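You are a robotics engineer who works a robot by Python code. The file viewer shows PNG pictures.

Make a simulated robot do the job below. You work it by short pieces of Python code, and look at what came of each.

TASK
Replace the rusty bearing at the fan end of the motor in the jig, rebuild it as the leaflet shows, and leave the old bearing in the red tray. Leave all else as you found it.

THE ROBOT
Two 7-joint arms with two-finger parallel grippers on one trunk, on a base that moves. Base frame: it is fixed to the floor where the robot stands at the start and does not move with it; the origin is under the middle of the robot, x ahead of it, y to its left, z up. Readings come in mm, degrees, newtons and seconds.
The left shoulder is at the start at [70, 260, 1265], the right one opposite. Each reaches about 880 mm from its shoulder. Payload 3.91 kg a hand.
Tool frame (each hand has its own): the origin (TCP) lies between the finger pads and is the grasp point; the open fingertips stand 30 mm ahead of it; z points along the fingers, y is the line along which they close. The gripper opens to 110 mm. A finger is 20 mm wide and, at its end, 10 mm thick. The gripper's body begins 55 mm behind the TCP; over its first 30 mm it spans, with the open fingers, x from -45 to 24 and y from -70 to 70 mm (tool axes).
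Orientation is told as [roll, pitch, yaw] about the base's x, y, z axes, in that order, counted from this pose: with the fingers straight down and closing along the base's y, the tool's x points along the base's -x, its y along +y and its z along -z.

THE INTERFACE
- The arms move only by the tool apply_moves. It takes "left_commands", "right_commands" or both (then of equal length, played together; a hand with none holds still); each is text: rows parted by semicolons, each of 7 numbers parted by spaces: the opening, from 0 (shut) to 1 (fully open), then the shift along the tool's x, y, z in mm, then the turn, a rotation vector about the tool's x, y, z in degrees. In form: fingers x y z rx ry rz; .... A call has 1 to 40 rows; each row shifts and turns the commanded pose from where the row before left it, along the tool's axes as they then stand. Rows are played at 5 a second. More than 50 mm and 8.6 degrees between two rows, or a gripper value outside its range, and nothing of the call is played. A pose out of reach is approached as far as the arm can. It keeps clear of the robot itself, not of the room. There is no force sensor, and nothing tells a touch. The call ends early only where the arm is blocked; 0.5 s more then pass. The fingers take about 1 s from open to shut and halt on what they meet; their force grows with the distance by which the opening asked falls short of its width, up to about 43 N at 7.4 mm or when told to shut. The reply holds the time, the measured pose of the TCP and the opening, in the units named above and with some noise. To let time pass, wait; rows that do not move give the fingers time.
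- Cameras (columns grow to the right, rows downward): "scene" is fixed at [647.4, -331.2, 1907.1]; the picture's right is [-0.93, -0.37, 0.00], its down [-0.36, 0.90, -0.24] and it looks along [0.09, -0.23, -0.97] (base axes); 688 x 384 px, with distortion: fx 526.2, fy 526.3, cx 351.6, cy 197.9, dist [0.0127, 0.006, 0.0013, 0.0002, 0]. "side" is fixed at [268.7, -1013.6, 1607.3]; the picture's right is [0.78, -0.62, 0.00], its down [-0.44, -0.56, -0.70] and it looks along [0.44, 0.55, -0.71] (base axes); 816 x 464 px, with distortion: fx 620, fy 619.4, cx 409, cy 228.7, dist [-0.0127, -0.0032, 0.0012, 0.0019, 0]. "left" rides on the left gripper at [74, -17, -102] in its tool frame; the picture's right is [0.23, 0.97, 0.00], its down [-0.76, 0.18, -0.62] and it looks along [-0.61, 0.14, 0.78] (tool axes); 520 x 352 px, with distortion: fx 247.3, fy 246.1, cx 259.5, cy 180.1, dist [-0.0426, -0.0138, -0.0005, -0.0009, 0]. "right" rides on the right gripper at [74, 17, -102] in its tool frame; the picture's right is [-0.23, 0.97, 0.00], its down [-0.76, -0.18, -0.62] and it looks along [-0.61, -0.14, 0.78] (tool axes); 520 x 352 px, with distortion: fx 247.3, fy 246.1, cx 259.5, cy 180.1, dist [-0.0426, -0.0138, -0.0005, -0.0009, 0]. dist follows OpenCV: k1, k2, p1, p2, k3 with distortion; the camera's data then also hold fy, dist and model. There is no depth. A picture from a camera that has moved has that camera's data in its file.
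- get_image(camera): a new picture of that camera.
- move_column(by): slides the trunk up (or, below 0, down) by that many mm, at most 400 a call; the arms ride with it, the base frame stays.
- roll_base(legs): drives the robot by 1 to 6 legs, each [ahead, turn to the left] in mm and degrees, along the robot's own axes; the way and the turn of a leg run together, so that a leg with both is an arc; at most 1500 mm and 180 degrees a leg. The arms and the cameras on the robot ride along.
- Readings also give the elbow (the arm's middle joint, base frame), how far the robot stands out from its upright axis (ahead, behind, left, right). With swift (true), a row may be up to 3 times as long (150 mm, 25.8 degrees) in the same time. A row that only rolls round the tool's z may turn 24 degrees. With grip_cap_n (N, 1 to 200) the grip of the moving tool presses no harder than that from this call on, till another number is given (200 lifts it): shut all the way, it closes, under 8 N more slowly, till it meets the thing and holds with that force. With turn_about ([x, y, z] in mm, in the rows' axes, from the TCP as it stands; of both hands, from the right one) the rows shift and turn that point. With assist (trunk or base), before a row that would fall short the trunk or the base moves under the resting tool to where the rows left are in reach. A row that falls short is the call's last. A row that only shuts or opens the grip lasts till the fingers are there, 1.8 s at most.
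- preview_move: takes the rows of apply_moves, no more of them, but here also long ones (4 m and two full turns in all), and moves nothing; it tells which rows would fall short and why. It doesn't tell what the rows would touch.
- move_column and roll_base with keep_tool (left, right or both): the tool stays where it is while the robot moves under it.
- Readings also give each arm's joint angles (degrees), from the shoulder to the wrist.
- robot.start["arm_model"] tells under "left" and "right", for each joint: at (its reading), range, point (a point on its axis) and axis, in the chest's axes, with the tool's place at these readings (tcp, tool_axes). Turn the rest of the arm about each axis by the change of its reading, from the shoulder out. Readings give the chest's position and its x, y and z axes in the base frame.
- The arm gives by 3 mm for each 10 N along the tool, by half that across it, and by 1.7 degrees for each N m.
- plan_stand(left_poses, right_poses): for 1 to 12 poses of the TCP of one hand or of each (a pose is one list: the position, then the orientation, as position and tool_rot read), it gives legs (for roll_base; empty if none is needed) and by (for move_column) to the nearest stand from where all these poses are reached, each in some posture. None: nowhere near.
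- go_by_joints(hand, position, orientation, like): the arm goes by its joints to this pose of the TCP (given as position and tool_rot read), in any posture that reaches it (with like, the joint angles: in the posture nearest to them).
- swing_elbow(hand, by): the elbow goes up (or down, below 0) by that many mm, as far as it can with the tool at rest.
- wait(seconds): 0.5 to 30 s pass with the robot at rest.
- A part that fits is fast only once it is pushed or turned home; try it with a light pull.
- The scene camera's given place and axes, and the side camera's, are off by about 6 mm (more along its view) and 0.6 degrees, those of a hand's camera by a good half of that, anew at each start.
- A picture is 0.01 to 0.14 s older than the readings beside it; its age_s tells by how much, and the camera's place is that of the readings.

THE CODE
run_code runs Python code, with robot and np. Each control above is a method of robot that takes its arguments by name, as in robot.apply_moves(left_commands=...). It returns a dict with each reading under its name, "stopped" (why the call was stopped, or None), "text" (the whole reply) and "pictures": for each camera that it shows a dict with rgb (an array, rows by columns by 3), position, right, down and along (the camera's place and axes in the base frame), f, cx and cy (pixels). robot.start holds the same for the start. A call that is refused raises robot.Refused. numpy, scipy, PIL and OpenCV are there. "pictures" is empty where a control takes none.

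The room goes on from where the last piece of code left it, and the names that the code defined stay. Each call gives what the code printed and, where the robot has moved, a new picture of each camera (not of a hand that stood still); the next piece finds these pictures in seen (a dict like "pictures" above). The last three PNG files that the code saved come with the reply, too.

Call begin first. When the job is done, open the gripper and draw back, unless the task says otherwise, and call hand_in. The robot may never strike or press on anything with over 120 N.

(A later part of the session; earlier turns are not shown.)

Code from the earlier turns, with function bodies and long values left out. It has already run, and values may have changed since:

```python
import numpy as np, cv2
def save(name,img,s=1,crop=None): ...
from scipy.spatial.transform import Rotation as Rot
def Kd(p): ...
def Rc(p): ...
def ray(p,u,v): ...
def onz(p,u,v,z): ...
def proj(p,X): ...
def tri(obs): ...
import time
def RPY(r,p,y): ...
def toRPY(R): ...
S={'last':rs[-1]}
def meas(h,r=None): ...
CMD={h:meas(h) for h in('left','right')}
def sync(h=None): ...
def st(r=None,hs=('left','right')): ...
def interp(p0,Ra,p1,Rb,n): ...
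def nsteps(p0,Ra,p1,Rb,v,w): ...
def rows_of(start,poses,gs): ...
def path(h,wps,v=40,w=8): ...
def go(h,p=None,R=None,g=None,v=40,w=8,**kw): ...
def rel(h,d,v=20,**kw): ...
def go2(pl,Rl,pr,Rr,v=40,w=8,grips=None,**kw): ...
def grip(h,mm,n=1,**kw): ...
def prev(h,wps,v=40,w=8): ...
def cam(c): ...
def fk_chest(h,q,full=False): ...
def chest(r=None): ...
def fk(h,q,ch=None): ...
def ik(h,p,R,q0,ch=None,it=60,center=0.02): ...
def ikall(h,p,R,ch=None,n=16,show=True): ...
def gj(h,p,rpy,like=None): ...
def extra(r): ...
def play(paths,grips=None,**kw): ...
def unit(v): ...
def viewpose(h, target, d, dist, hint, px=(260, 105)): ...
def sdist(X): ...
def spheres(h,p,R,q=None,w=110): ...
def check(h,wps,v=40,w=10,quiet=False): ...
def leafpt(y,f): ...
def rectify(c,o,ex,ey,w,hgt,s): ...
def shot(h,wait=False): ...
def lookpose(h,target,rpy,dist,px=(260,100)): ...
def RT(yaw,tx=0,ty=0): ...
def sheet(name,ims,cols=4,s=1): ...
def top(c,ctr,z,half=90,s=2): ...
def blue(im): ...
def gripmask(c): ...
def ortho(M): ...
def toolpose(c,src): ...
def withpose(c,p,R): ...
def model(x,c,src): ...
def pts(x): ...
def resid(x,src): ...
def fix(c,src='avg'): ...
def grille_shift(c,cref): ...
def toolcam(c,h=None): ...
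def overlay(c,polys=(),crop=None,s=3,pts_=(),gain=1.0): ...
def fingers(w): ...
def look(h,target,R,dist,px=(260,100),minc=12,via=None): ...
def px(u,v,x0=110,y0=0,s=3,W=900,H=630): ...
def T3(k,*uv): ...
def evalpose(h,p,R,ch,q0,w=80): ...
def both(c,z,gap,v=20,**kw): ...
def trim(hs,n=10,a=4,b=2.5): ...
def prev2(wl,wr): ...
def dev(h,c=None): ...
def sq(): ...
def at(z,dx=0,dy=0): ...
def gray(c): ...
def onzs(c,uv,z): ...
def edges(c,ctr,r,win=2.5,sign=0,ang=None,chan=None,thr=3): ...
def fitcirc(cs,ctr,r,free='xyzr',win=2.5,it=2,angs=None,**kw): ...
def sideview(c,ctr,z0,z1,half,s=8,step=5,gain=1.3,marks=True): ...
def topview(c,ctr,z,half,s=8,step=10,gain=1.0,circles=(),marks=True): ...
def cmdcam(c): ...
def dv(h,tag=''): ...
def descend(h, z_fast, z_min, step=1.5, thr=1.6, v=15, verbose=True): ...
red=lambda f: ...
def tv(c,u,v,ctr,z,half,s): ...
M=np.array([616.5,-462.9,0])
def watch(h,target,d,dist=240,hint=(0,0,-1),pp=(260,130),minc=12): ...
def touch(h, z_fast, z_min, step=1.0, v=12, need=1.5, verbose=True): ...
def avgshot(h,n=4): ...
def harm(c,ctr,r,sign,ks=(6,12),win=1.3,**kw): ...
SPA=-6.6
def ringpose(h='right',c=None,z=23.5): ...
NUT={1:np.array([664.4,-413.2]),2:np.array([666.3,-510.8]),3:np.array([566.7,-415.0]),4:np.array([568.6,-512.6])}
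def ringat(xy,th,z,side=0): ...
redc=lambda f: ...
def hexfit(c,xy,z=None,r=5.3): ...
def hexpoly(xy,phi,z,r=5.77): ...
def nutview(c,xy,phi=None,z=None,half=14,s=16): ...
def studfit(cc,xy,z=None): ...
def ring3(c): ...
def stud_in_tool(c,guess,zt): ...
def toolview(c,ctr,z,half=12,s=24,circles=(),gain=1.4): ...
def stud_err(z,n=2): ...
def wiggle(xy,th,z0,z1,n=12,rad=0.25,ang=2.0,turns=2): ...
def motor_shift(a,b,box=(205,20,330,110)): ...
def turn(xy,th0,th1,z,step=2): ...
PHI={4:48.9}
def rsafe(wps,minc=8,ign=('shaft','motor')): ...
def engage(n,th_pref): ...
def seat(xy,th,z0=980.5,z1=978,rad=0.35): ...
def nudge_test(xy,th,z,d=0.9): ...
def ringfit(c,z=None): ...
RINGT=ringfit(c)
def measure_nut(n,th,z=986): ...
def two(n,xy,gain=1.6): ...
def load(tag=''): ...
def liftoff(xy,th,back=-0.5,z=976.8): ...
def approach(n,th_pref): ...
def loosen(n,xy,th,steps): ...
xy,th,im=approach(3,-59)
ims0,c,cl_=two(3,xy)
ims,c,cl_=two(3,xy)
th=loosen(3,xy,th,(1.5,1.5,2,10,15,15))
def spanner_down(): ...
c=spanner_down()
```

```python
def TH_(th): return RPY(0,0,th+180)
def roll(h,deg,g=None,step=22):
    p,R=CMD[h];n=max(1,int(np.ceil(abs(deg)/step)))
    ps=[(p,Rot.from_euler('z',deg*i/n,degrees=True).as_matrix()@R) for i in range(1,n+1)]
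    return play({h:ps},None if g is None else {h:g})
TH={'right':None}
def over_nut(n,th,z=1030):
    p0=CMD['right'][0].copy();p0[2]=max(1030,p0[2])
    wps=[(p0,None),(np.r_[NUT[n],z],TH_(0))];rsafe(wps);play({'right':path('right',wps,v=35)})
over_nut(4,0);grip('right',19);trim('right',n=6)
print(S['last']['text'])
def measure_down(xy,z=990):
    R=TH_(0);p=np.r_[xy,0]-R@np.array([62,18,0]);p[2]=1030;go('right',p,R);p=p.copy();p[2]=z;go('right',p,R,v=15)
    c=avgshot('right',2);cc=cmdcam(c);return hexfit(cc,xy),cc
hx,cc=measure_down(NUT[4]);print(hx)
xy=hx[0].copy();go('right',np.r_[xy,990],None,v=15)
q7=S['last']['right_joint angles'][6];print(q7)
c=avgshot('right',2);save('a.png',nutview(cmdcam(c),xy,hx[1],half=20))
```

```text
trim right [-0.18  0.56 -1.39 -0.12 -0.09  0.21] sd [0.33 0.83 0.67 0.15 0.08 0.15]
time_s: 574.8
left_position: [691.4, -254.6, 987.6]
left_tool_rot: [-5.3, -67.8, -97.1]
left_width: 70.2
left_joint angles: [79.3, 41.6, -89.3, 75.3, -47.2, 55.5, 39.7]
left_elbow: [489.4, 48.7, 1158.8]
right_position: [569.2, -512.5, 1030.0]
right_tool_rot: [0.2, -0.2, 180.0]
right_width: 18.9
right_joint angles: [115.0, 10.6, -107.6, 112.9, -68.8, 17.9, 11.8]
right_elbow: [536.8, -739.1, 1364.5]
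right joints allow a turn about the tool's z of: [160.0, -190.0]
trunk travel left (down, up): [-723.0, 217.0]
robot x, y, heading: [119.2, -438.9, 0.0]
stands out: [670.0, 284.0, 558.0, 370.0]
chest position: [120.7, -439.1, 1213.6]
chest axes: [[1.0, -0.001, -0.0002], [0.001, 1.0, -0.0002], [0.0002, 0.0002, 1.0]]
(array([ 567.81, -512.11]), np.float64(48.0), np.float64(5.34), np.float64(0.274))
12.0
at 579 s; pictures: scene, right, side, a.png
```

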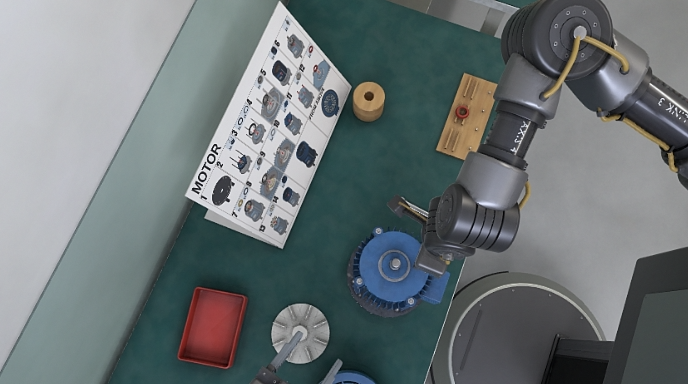

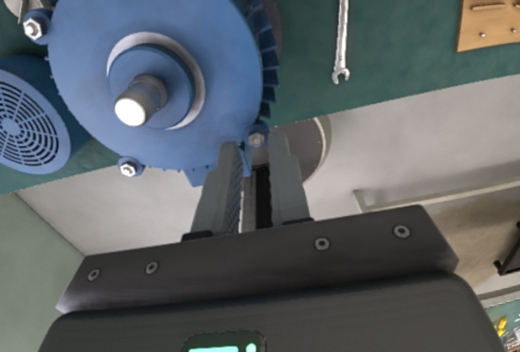

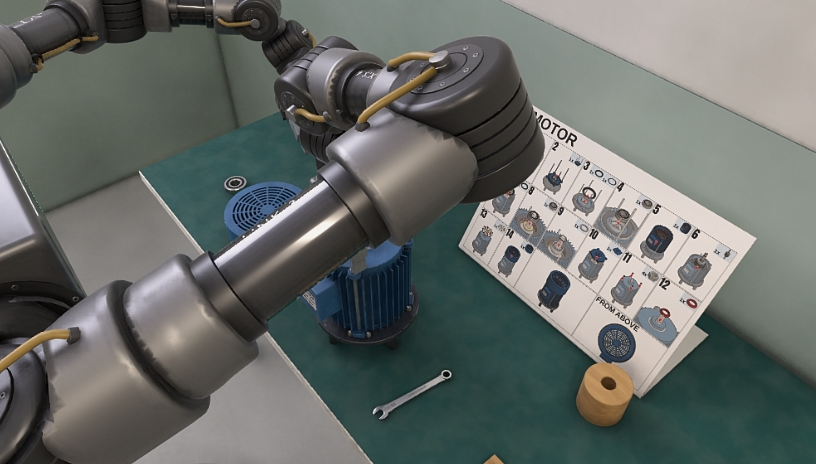

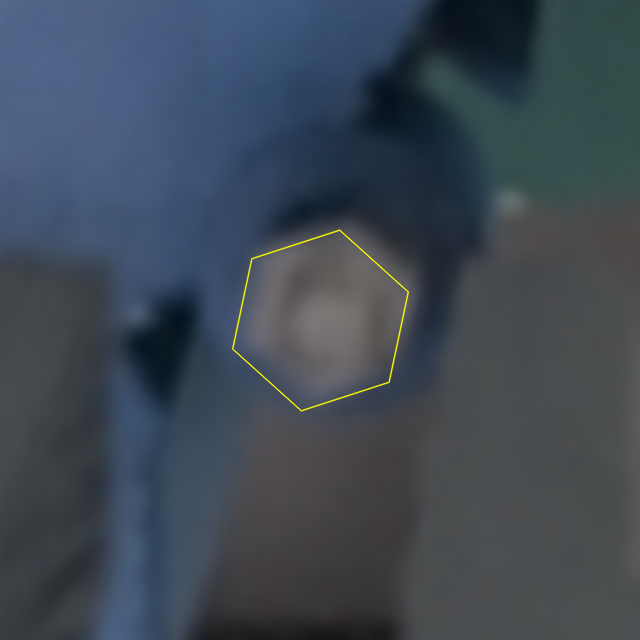

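```python
xy=np.array([568.4,-512.5]);go('right',np.r_[xy,985],None,v=5)
roll('right',-132);thr=-132.
go('right',np.r_[xy,976.2],None,v=3);dv('right')
ims=[sideview(fix(avgshot('left',2)),xy,938,968,24,14,gain=1.5)]
grip('right',0,2);dv('right','grip');ims.append(sideview(fix(avgshot('left',2)),xy,938,968,24,14,gain=1.5))
for k in range(5):
    roll('right',60);thr+=60;dv('right',thr)
ims.append(sideview(fix(avgshot('left',2)),xy,938,968,24,14,gain=1.5));ims.append(cv2.resize(toolview(avgshot('right',2),[0,0],26,half=15,s=14),(672,420)))
sheet('a.png',ims,2);st(hs=['right'])
```

```text
cmd [ 568.4 -512.5  976.2] dev [-0.5 -0.3  0. ] [ 0.  -0.1 -0.1] w 18.9
grip cmd [ 568.4 -512.5  976.2] dev [ 0.7 -0.2 -0.4] [-0.1 -0.2 -0.1] w 9.1
-72.0 cmd [ 568.4 -512.5  976.2] dev [ 0.2 -1.1 -0.4] [ 0.  -0.1  0. ] w 9.1
-12.0 cmd [ 568.4 -512.5  976.2] dev [-0.3 -1.3  0.1] [-0.1 -0.   0.2] w 9.1
48.0 cmd [ 568.4 -512.5  976.2] dev [ 0.5 -1.5  0.2] [-0.1  0.3  0. ] w 9.1
108.0 cmd [ 568.4 -512.5  976.2] dev [ 0.3 -1.6  0. ] [-0.2  0.1  0.3] w 9.1
168.0 cmd [ 568.4 -512.5  976.2] dev [ 0.9 -0.5  0.3] [-0.1 -0.2  0.1] w 9.1
right [569.1, -512.7, 976.3] [0.0, -0.1, -11.9] w 9.1 err [ 0.7 -0.2  0.1] [-0.  -0.1  0.1] q [120.7, 3.6, -128.1, 114.3, -46.2, 14.7, -152.2]
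at 591 s; pictures: scene, right, side, a.png
```

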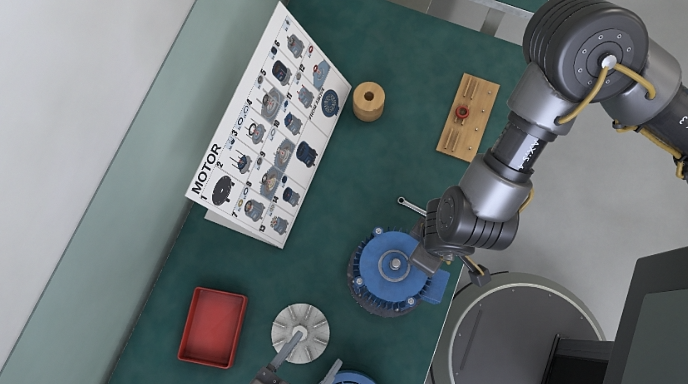

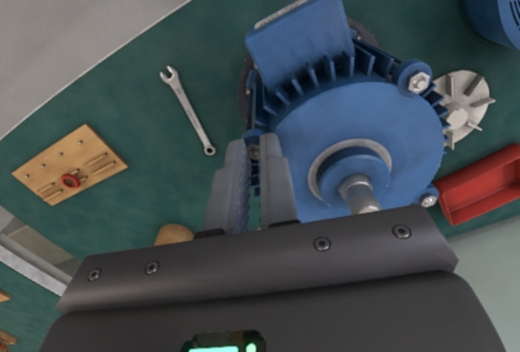

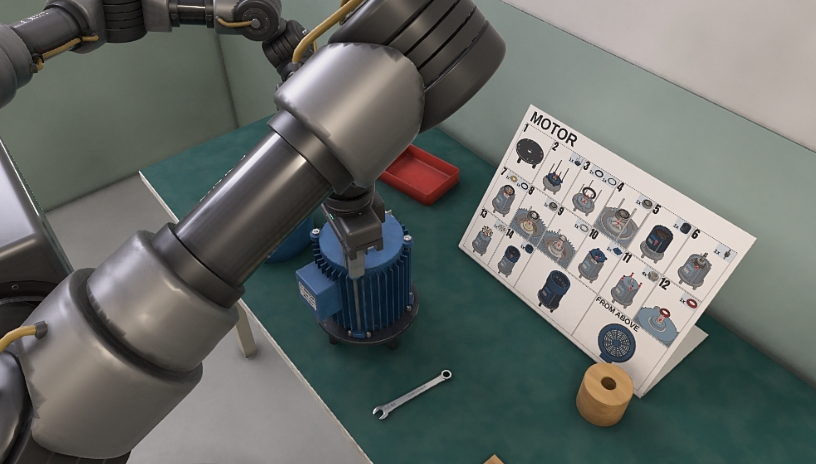

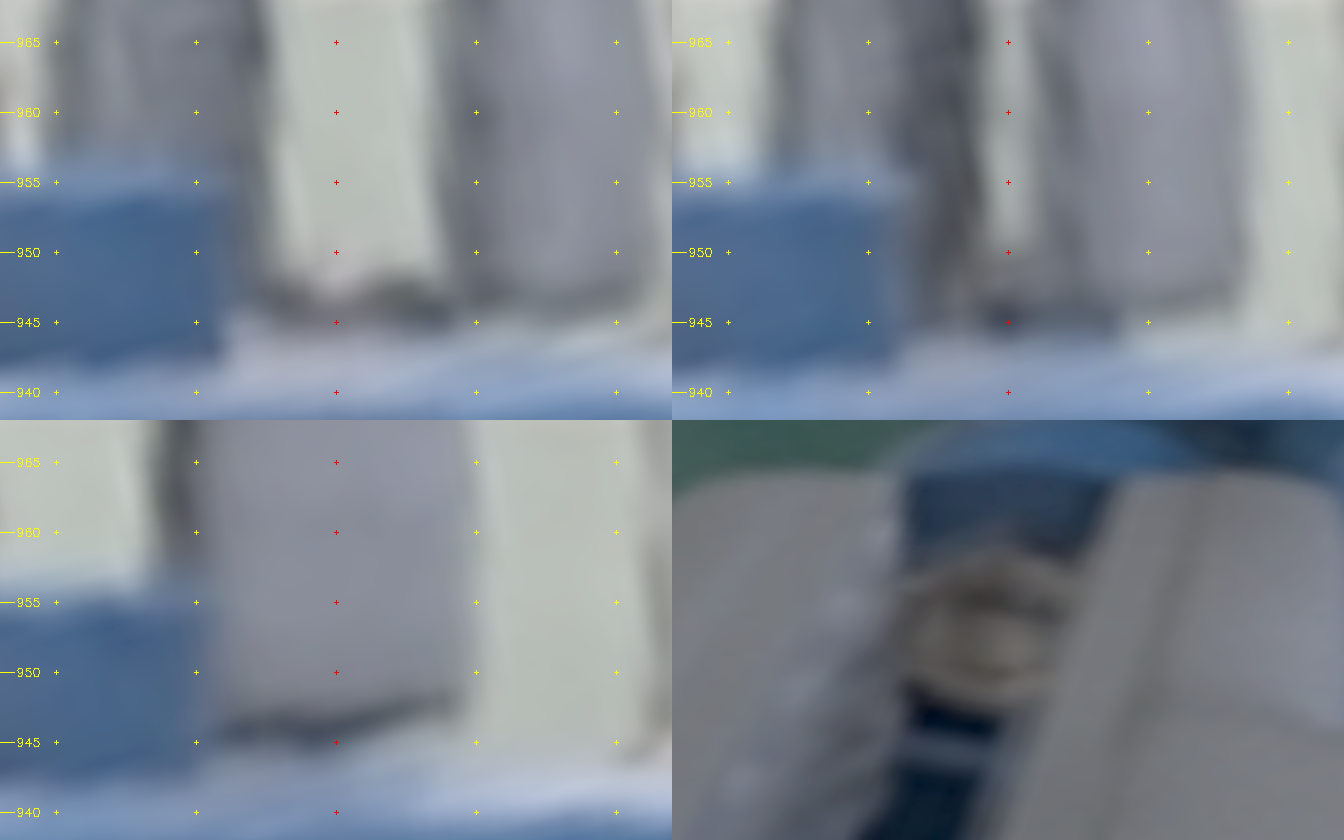

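```python
def zread(h='right'): return toolpose(shot(h),'avg')[0][2]
def pull_free(h='right',d=2.5):
    z0=zread(h);p=CMD[h][0].copy();go(h,p+[0,0,d],None,v=1.5);z1=zread(h)
    free=z1-z0>d*0.45
    if not free: go(h,p,None,v=3)
    return free,round(z1-z0,2)
def unscrew(nmax,rise=0.83,span=300):
    for k in range(nmax):
        grip('right',17,1);p=CMD['right'][0]+[0,0,rise];roll('right',-span);go('right',p,None,v=2)
        grip('right',0,1);w0=S['last']['right_width'];z0=zread();roll('right',span);w1=S['last']['right_width'];e,r_=dev('right');z1=zread()
        free,dz=pull_free();print(k,'z %.1f w %.1f %.1f rise %.2f'%(p[2],w0,w1,z1-z0),e.round(1),r_.round(1),'pull',dz,free)
        if free or not 8<w1<9.9: return free
    return False
t0=time.time();fr=unscrew(4,rise=0.6);print(time.time()-t0)
save('a.png',toolview(avgshot('right',2),[0,0],26,half=15,s=20))
```

```text
0 z 976.8 w 8.7 8.7 rise 0.61 [ 1.1 -0.9  1.4] [ 0.  -0.3  0.2] pull -0.04 False
1 z 977.4 w 9.1 9.1 rise 1.36 [-0.3 -0.5  1.9] [-0.2 -0.   0.2] pull -1.07 False
2 z 978.0 w 9.0 9.1 rise 0.93 [ 0.3 -0.1  1.2] [-0.  -0.2  0.2] pull -0.0 False
3 z 978.6 w 9.1 9.1 rise 1.97 [ 0.6 -0.9  1.2] [-0.1 -0.3  0.2] pull 0.0 False
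122.52707433700562
at 631 s; pictures: scene, side, a.png
```

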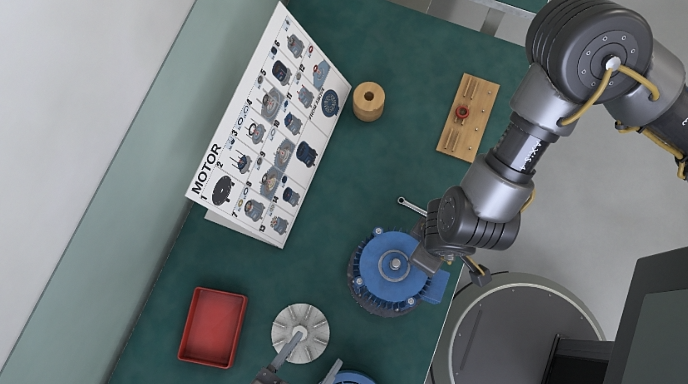

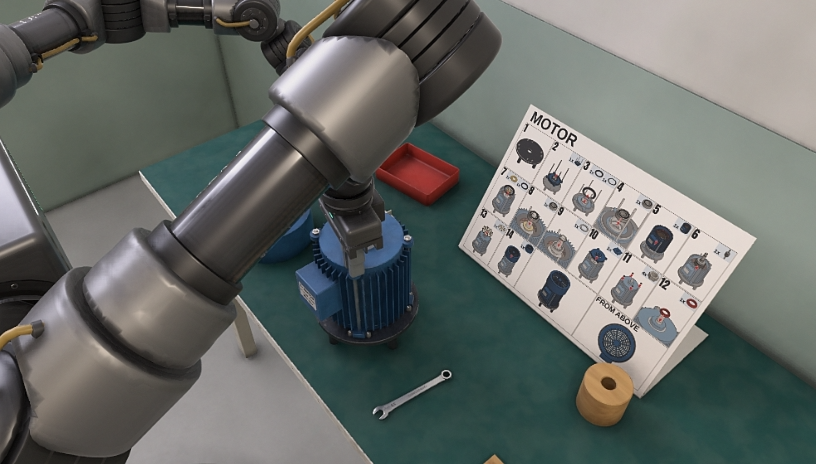

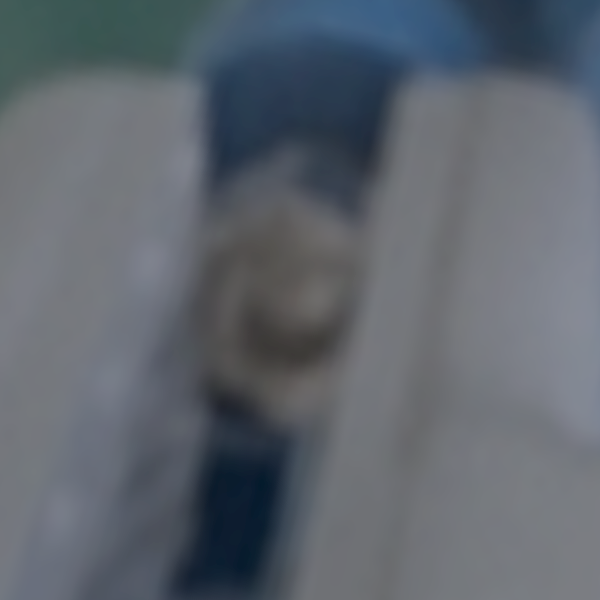

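```python
fr=unscrew(5,rise=0.83)
sheet('a.png',[toolview(avgshot('right',2),[0,0],26,half=15,s=14),sideview(fix(avgshot('left',2)),xy,938,968,15,14,gain=1.5)],2)
```

```text
0 z 979.4 w 9.0 8.9 rise 0.49 [ 0.4 -0.2  0.6] [-0.1 -0.1  0. ] pull 0.09 False
1 z 980.3 w 9.0 8.9 rise -0.06 [-0.1  0.1 -0.5] [-0.2  0.1  0.2] pull 2.57 True
at 650 s; pictures: scene, side, a.png
```

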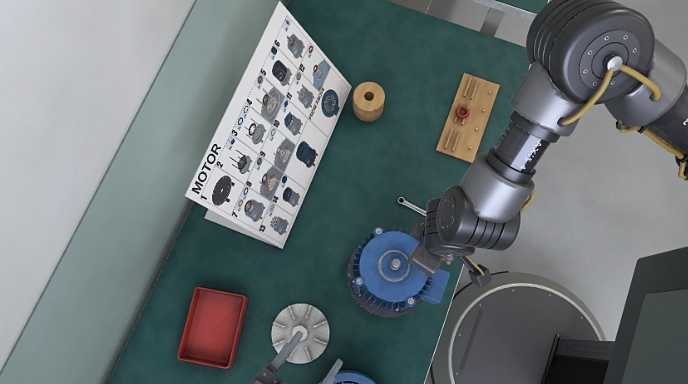

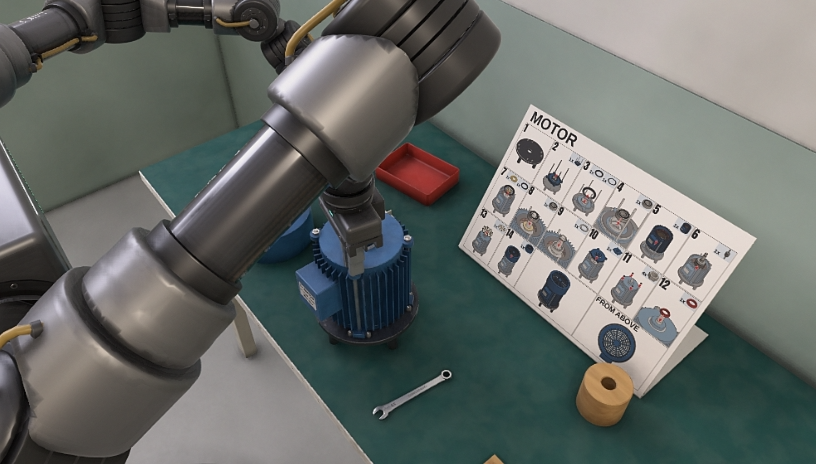

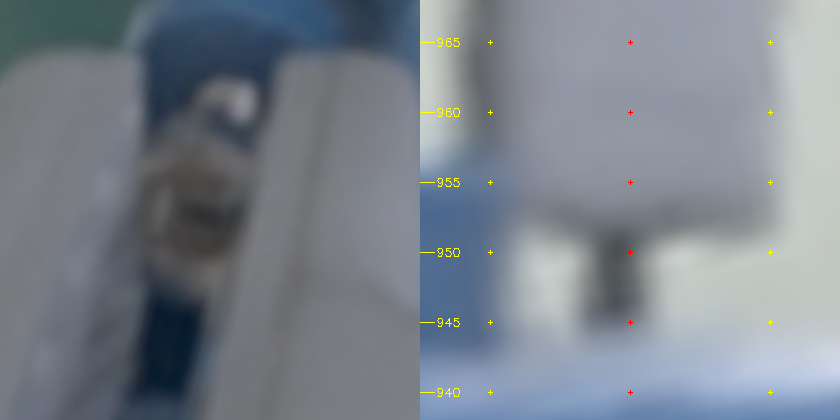

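```python
NP={4:np.array([525,-690.]),2:np.array([570,-690.]),3:np.array([525,-735.]),1:np.array([570,-735.])}
def theta(h='right'): R=CMD[h][1];return np.degrees(np.arctan2(R[1,0],R[0,0]))
def park_nut(n):
    p=CMD['right'][0];go('right',p+[0,0,8],None,v=3);go('right',np.r_[p[:2],1030],None,v=20)
    q7=S['last']['right_joint angles'][6];th=theta();th+=360*round((-q7-th)/360);roll('right',-th)
    wps=[(np.r_[NP[n],1030],None),(np.r_[NP[n],785],None)];rsafe(wps);play({'right':path('right',wps,v=30)})
    a=avgshot('right',2)
    zc,hit=touch('right',774,766);go('right',np.r_[NP[n],zc],None,v=2);grip('right',20,2);go('right',np.r_[NP[n],785],None,v=4)
    R=TH_(0);p=np.r_[NP[n],0]-R@np.array([62,18,0]);p[2]=790;go('right',p,R,v=25)
    cc=cmdcam(avgshot('right',2));hx=hexfit(cc,NP[n],745);print('parked',n,hx);go('right',np.r_[NP[n],850],None)
    return [toolview(a,[0,0],26,half=15,s=14),nutview(cc,hx[0],hx[1],745,half=15,s=14)]
sheet('a.png',park_nut(4),2)
```

```text
touch [(774.0, 773.7), (773.0, 773.9), (772.0, 772.1), (771.0, 771.1), (770.0, 769.8), (769.0, 769.8), (768.0, 769.8)] True
parked 4 (array([ 525.68, -689.74]), np.float64(59.3), np.float64(5.38), np.float64(0.251))
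at 667 s; pictures: scene, right, side, a.png
```

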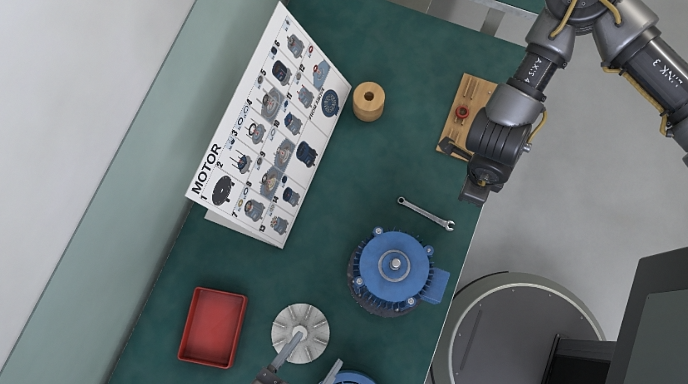

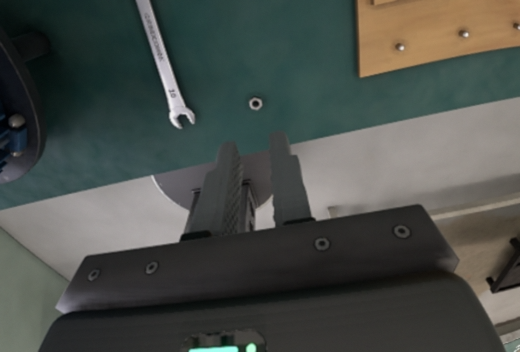

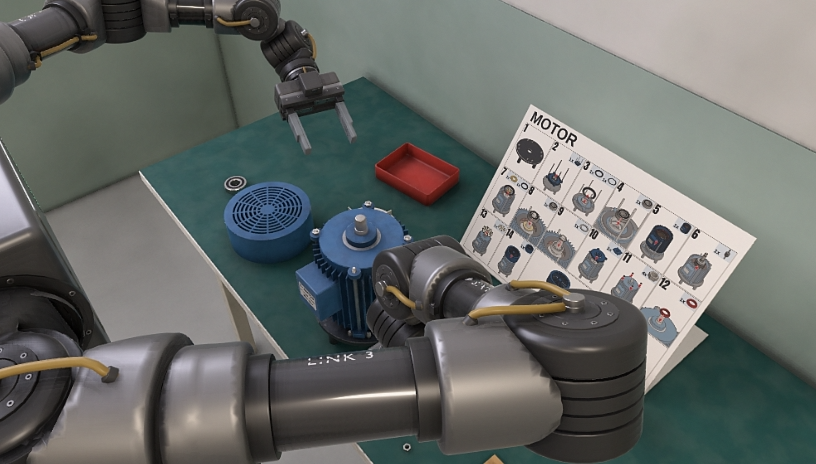

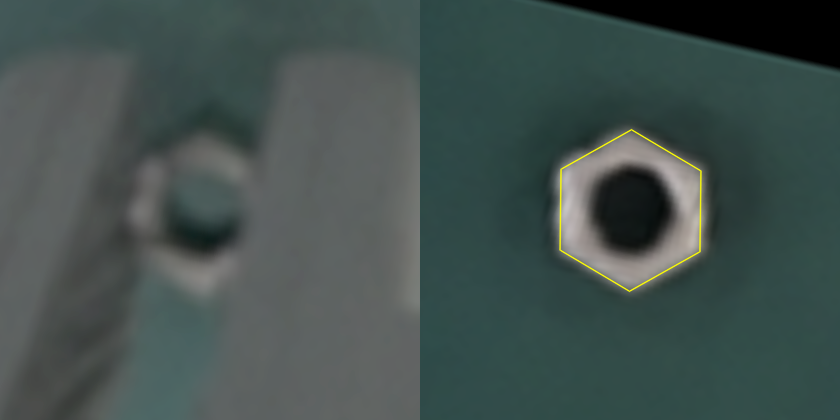

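```python
go('left',[640,-150,1030],None);go('left',[600,-100,1050],[0,0,180])
def start_nut(n,z=976.0):
    grip('right',17,1);over_nut(n,0)
    hx,cc=measure_down(NUT[n]);xy=(hx[0]+NUT[n])/2;phi=hx[1];print(n,hx)
    go('right',np.r_[xy,990],None,v=15);q7=S['last']['right_joint angles'][6]
    lo,hi=q7-164,q7+164   # usable range of theta
    th0=lo+((phi-lo)%60);end=min(hi,lo+6+300)
    print('q7',q7,'first stroke',round(th0),round(end))
    roll('right',th0);go('right',np.r_[xy,z],None,v=3);grip('right',0,1);w0=S['last']['right_width']
    if not 8<w0<9.9: raise RuntimeError('grip width %s'%w0)
    roll('right',end-th0);dv('right','first');return xy,end-th0
xy,a0=start_nut(1);fr=unscrew(5,rise=0.65);st(hs=['right'])
```

```text
1 (array([ 664.16, -412.05]), np.float64(35.4), np.float64(5.41), np.float64(0.229))
q7 -6.0 first stroke -145 136
first cmd [ 664.3 -412.6  976. ] dev [ 0.6 -0.5  1.2] [-0.1  0.   0.3] w 8.7
0 z 976.6 w 8.8 8.8 rise 1.11 [ 1.  -0.4  0.5] [0.  0.1 0.3] pull 0.73 False
1 z 977.3 w 8.9 8.9 rise 0.69 [ 0.5 -0.   0.3] [ 0.  -0.1  0. ] pull -0.0 False
2 z 977.9 w 9.0 9.0 rise 0.39 [-0.5  0.8  0.8] [-0.1 -0.2  0.2] pull 0.05 False
3 z 978.6 w 8.9 8.9 rise 0.58 [ 1.2 -0.3  0.5] [ 0.1 -0.1  0.4] pull -0.31 False
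4 z 979.2 w 8.8 8.8 rise 0.83 [0.6 0.1 1.1] [ 0.  -0.1  0.4] pull 0.16 False
right [665.5, -411.8, 980.2] [0.0, 0.1, -44.0] w 8.8 err [1.2 0.8 1. ] [ 0.1  0.1 -0. ] q [113.4, -11.3, -127.6, 78.6, -51.8, 30.3, -133.5]
at 736 s; pictures: scene, right, left, side
```

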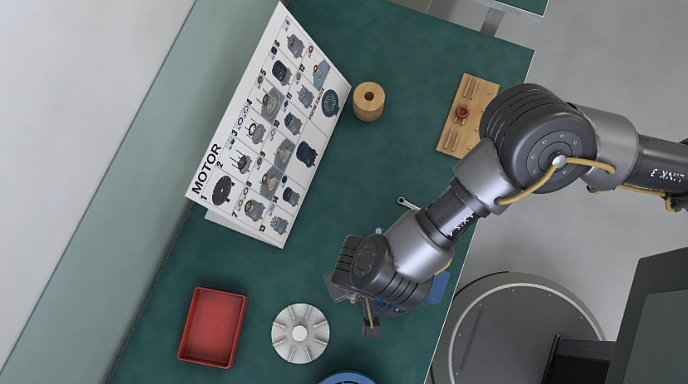

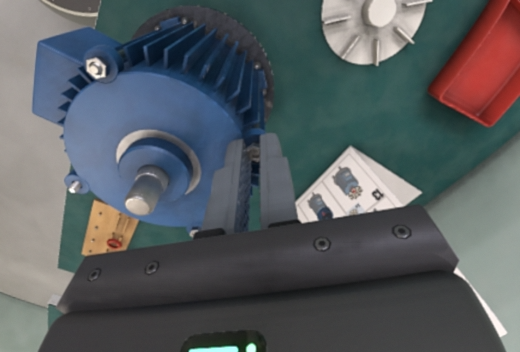

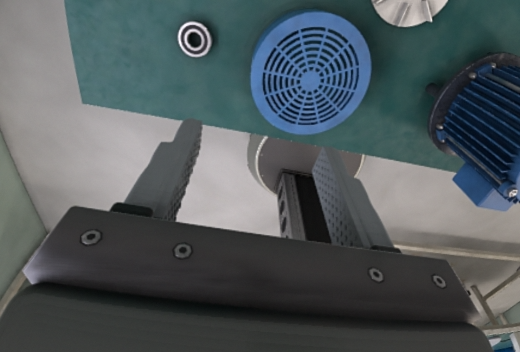

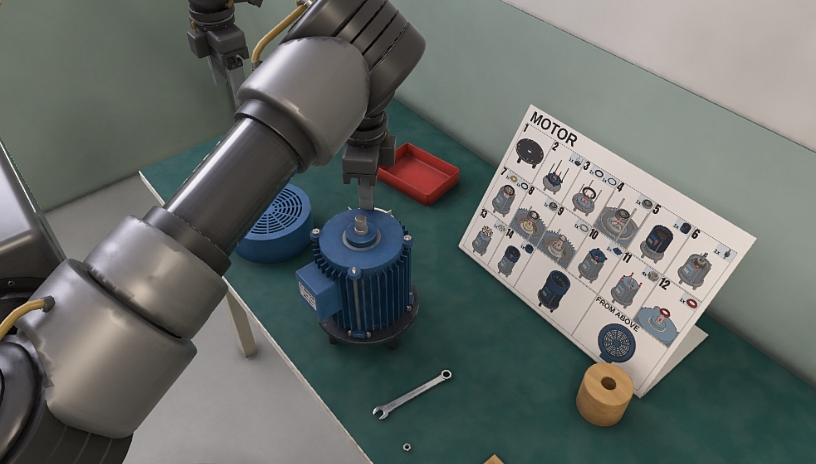

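```python
fr=unscrew(3,rise=0.8)
if fr: sheet('a.png',park_nut(1),2)
```

```text
0 z 980.0 w 9.2 9.2 rise -0.11 [ 1.3 -0.2 -0.1] [-0.1  0.1  0.2] pull 2.46 True
touch [(774.0, 772.8), (773.0, 773.2), (772.0, 771.2), (771.0, 770.3), (770.0, 770.2), (769.0, 770.2)] True
parked 1 (array([ 569.29, -734.77]), np.float64(59.1), np.float64(5.39), np.float64(0.302))
at 763 s; pictures: scene, right, side, a.png
```

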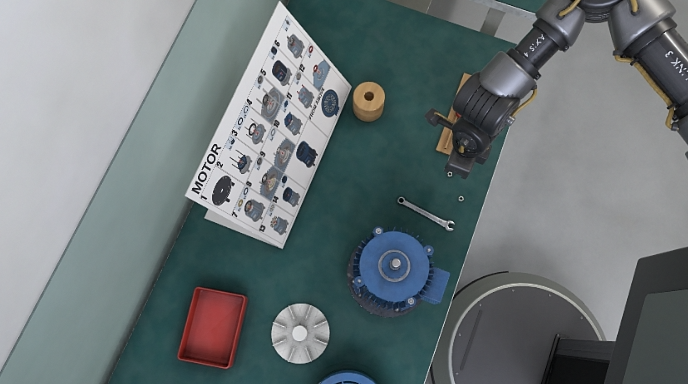

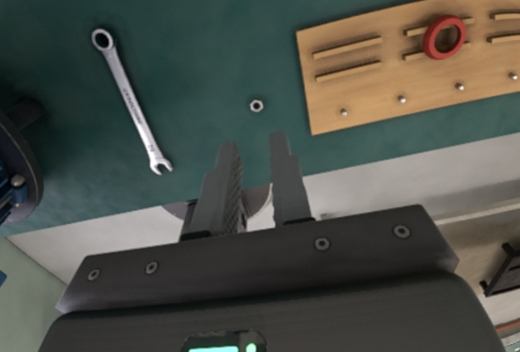

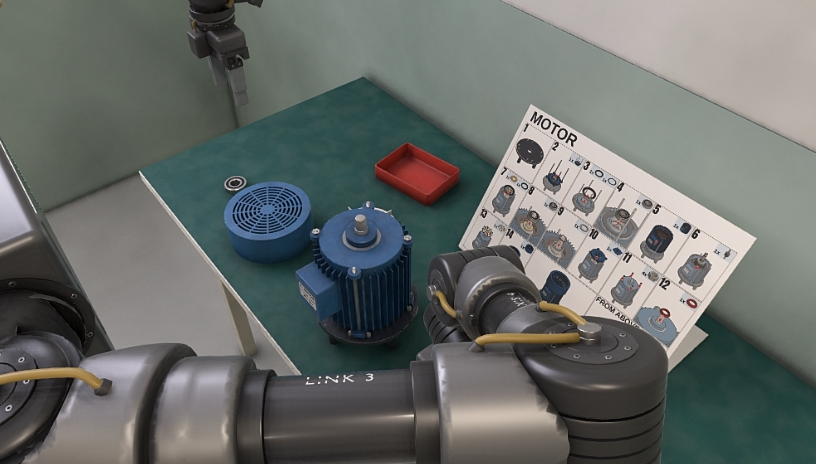

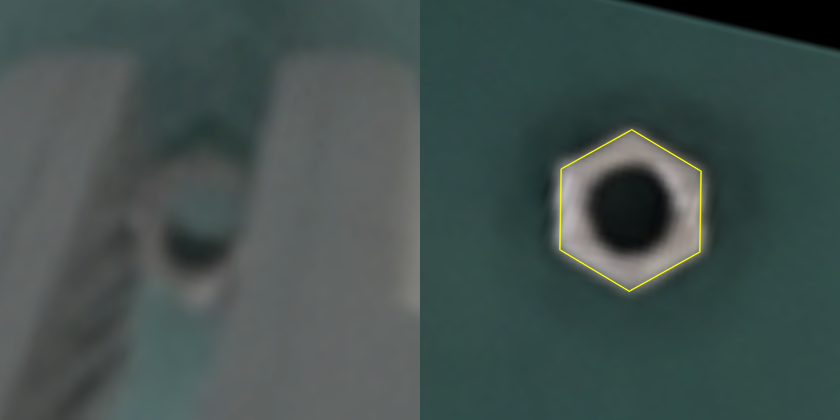

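```python
xy,a0=start_nut(2);fr=unscrew(7,rise=0.68)
if fr: sheet('a.png',park_nut(2),2)
```

```text
2 (array([ 667.19, -510.02]), np.float64(43.5), np.float64(5.36), np.float64(0.285))
q7 -7.3 first stroke -136 135
first cmd [ 666.7 -510.4  976. ] dev [ 0.6 -0.9  0.3] [ 0.1 -0.1  0.2] w 9.1
0 z 976.7 w 9.2 9.2 rise 0.82 [ 0.1 -0.3  0.6] [-0.2 -0.   0.2] pull 0.02 False
1 z 977.4 w 8.9 8.9 rise 1.09 [ 0.2 -0.1  0.9] [ 0.   0.  -0.1] pull 0.08 False
2 z 978.0 w 8.8 8.8 rise 1.08 [-0.2 -1.  -0. ] [ 0.1 -0.   0.3] pull 0.33 False
3 z 978.7 w 8.9 8.9 rise 1.10 [ 0.1 -0.4  0.5] [ 0.1 -0.1  0. ] pull 0.04 False
4 z 979.4 w 8.9 8.9 rise 0.60 [-0.3  0.   0. ] [-0.1 -0.1  0.1] pull 2.13 True
touch [(774.0, 774.5), (773.0, 773.4), (772.0, 772.2), (771.0, 771.0), (770.0, 771.0), (769.0, 770.3), (768.0, 770.5), (767.0, 770.6)] True
parked 2 (array([ 569.39, -689.27]), np.float64(59.9), np.float64(5.34), np.float64(0.257))
at 843 s; pictures: scene, right, side, a.png
```

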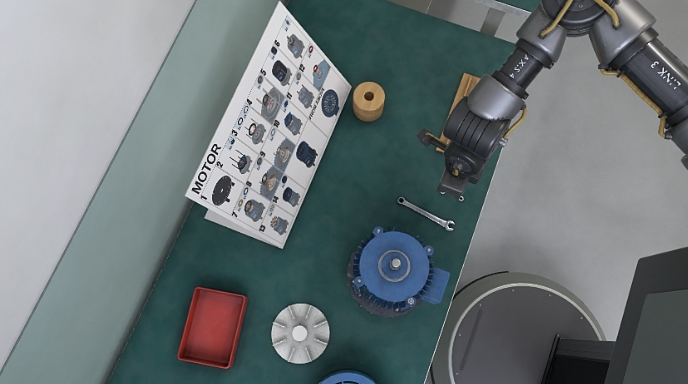

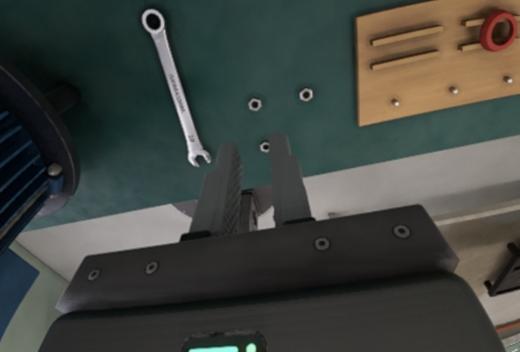

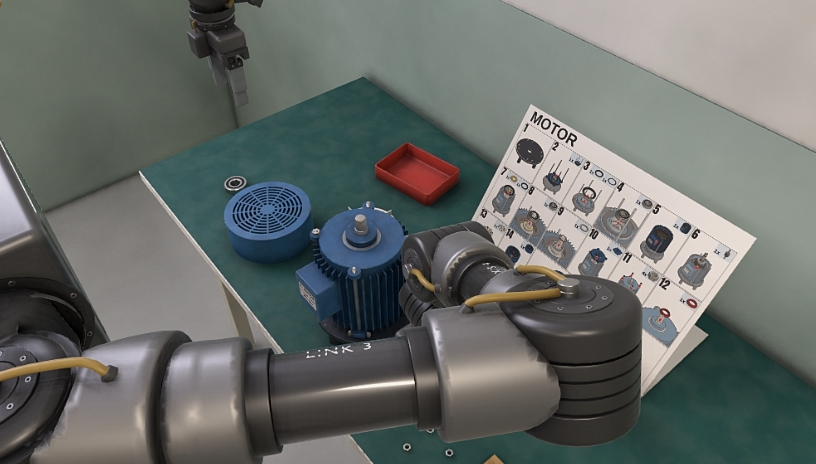

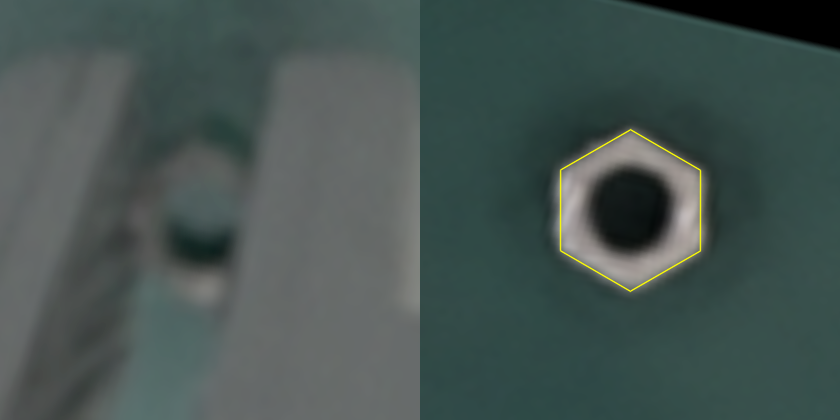

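```python
xy,a0=start_nut(3);fr=unscrew(7,rise=0.68)
if fr: sheet('a.png',park_nut(3),2)
```

```text
3 (array([ 565.67, -414.29]), np.float64(42.4), np.float64(5.38), np.float64(0.246))
q7 15.0 first stroke -138 157
first cmd [ 566.2 -414.6  976. ] dev [1.1 0.2 1.7] [-0.1 -0.2  0.2] w 9.2
0 z 976.7 w 9.2 9.2 rise 0.81 [ 0.2 -0.3  0.9] [-0.1 -0.1  0. ] pull 0.07 False
1 z 977.4 w 8.8 8.8 rise -0.42 [-0.1 -0.3  0.6] [0.1 0.1 0.4] pull 0.02 False
2 z 978.0 w 8.7 8.7 rise 0.97 [-0.4  0.3  1. ] [0.1 0.  0.1] pull 0.05 False
3 z 978.7 w 9.1 9.1 rise 0.94 [ 0.4 -0.6  1.2] [ 0.1 -0.1  0. ] pull 0.03 False
4 z 979.4 w 9.0 9.0 rise 0.16 [-0.4 -0.5 -0.1] [0.2 0.1 0.1] pull 2.08 True
touch [(774.0, 774.8), (773.0, 773.5), (772.0, 772.3), (771.0, 770.4), (770.0, 770.4), (769.0, 770.0), (768.0, 770.0), (767.0, 770.0)] True
parked 3 (array([ 524.19, -734.37]), np.float64(0.0), np.float64(5.33), np.float64(0.286))
at 924 s; pictures: scene, right, side, a.png
```

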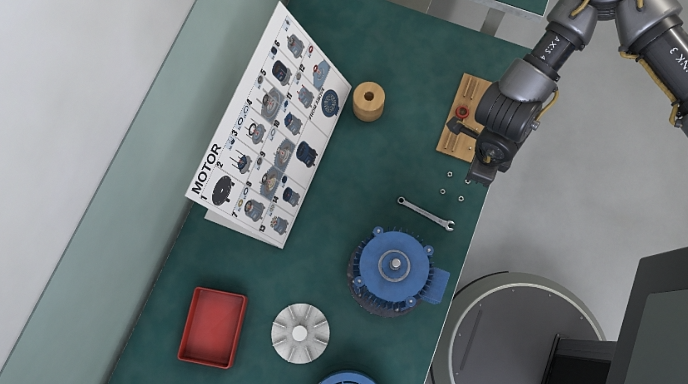

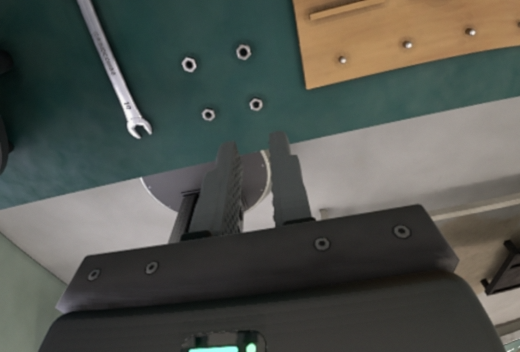

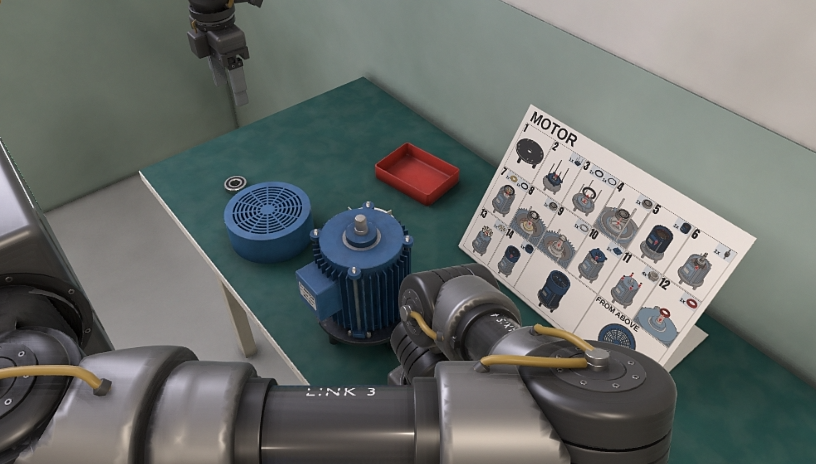

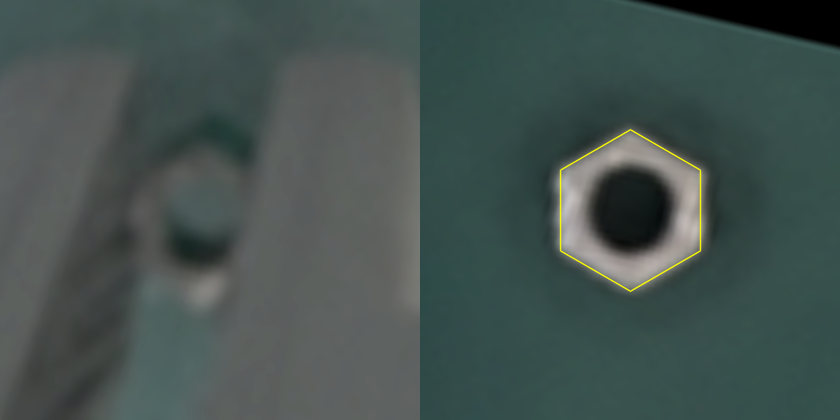

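```python
go('right',[600,-700,1030],None,g=56/110);go('right',at(1030),None);go('right',at(1000),None,v=15)
grip('left',110);go('left',[620,-250,1030],[0,0,-120]);watch('left',at(950),[0,-1,-0.02],262)
def center_ring(h,n=2):
    c=avgshot(h,n);th=theta(h);return fitcirc(cmdcam(c),at(945.1),29,'xy',sign=-1,chan=red,angs=[th+np.r_[-60:61:4]]),c
x,c=center_ring('right');print(x,dev('right',c))
MR=np.r_[x[0][:2],0];go('right',MR+[0,0,977],None,v=6)
x,c=center_ring('right');print(x,dev('right',c));SH0=c;SHL0=fix(avgshot('left',3))
save('a.png',sideview(SHL0,M,915,1000,85,9,gain=1.4))
```

```text
(array([ 616.28, -462.91,  945.1 ,   29.  ]), 0.1, 31) (array([0.72840658, 0.38455533, 0.98235647]), array([-0.02549569, -0.09657894,  0.06546183]))
(array([ 615.71, -462.05,  945.1 ,   29.  ]), 0.11, 31) (array([ 0.85391912, -1.70983018,  0.13927486]), array([-0.05249861, -0.03512899,  0.14784591]))
at 936 s; pictures: scene, right, left, side, a.png
```

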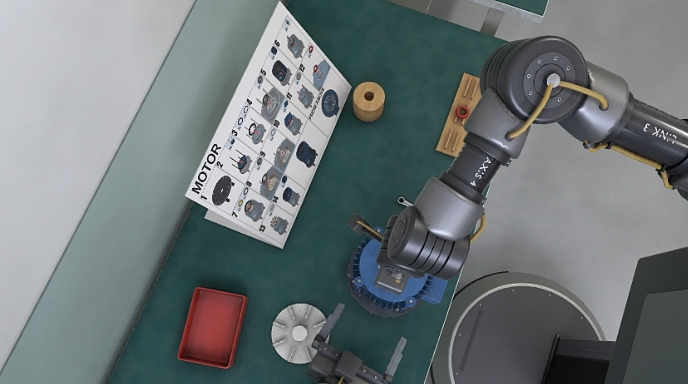

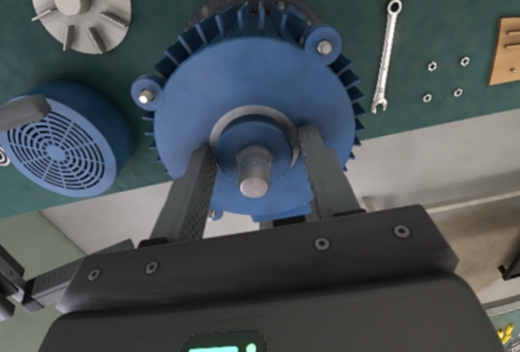

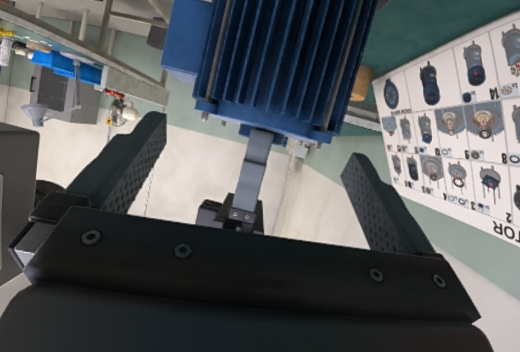

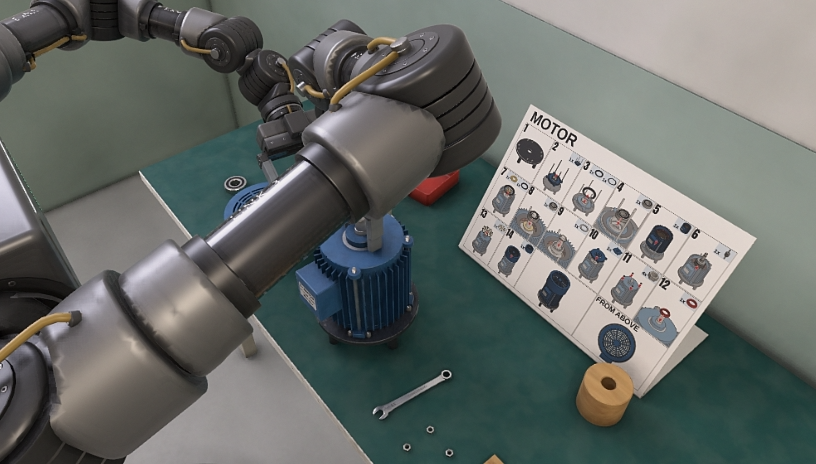

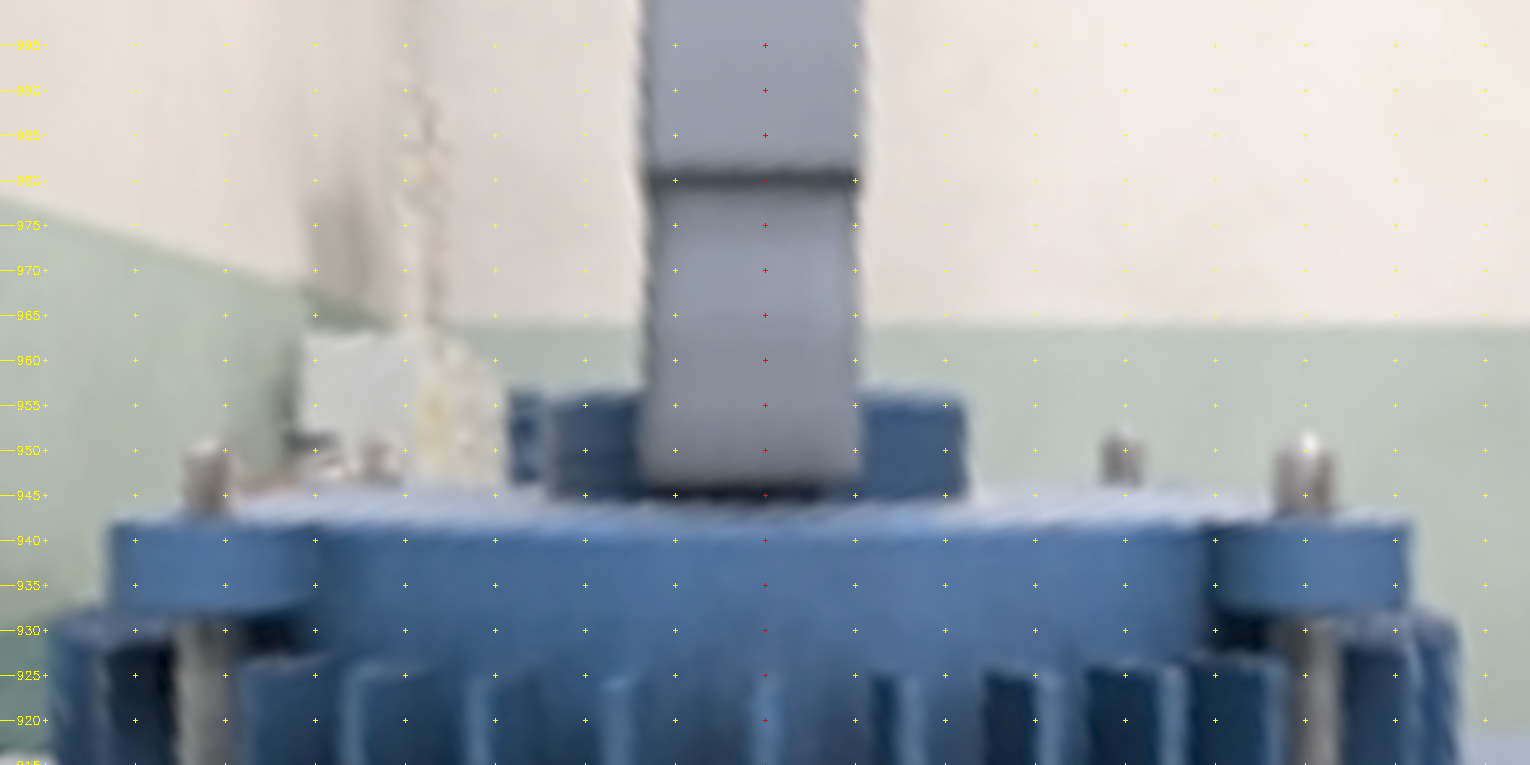

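```python
MR=np.r_[x[0][:2],0];go('right',MR+[0,0,975.8],None,v=2);dv('right');grip('right',0,2);dv('right','grip');SH1=avgshot('right',3)
for z in(978,980,982,984.5,987,990):
    go('right',MR+[0,0,z],None,v=1.5);e=dv('right')
    if e[2]<-11: break
save('a.png',sideview(fix(avgshot('left',2)),M,915,1000,85,9,gain=1.4))
```

```text
cmd [ 615.7 -462.   975.8] dev [ 0.7 -0.7 -0.4] [-0.   0.   0.1] w 55.9
grip cmd [ 615.7 -462.   975.8] dev [ 0.  -0.7  0.2] [-0.  -0.   0.1] w 47.1
 cmd [ 615.7 -462.   978. ] dev [ 0.2 -0.8 -2. ] [-0.1  0.   0.1] w 47.1
 cmd [ 615.7 -462.   980. ] dev [ 1.8 -0.9 -0.9] [-0.   0.1  0.1] w 47.1
 cmd [ 615.7 -462.   982. ] dev [ 0.7  0.4 -1.9] [-0.1  0.1 -0. ] w 47.1
 cmd [ 615.7 -462.   984.5] dev [ 0.4 -0.7 -1.4] [-0.1  0.1  0. ] w 47.1
 cmd [ 615.7 -462.   987. ] dev [ 0.9 -1.2 -1.1] [-0.1  0.1 -0. ] w 47.1
 cmd [ 615.7 -462.   990. ] dev [ 1.3 -0.9 -1.8] [-0.   0.1 -0. ] w 47.1
at 942 s; pictures: scene, right, side, a.png
```

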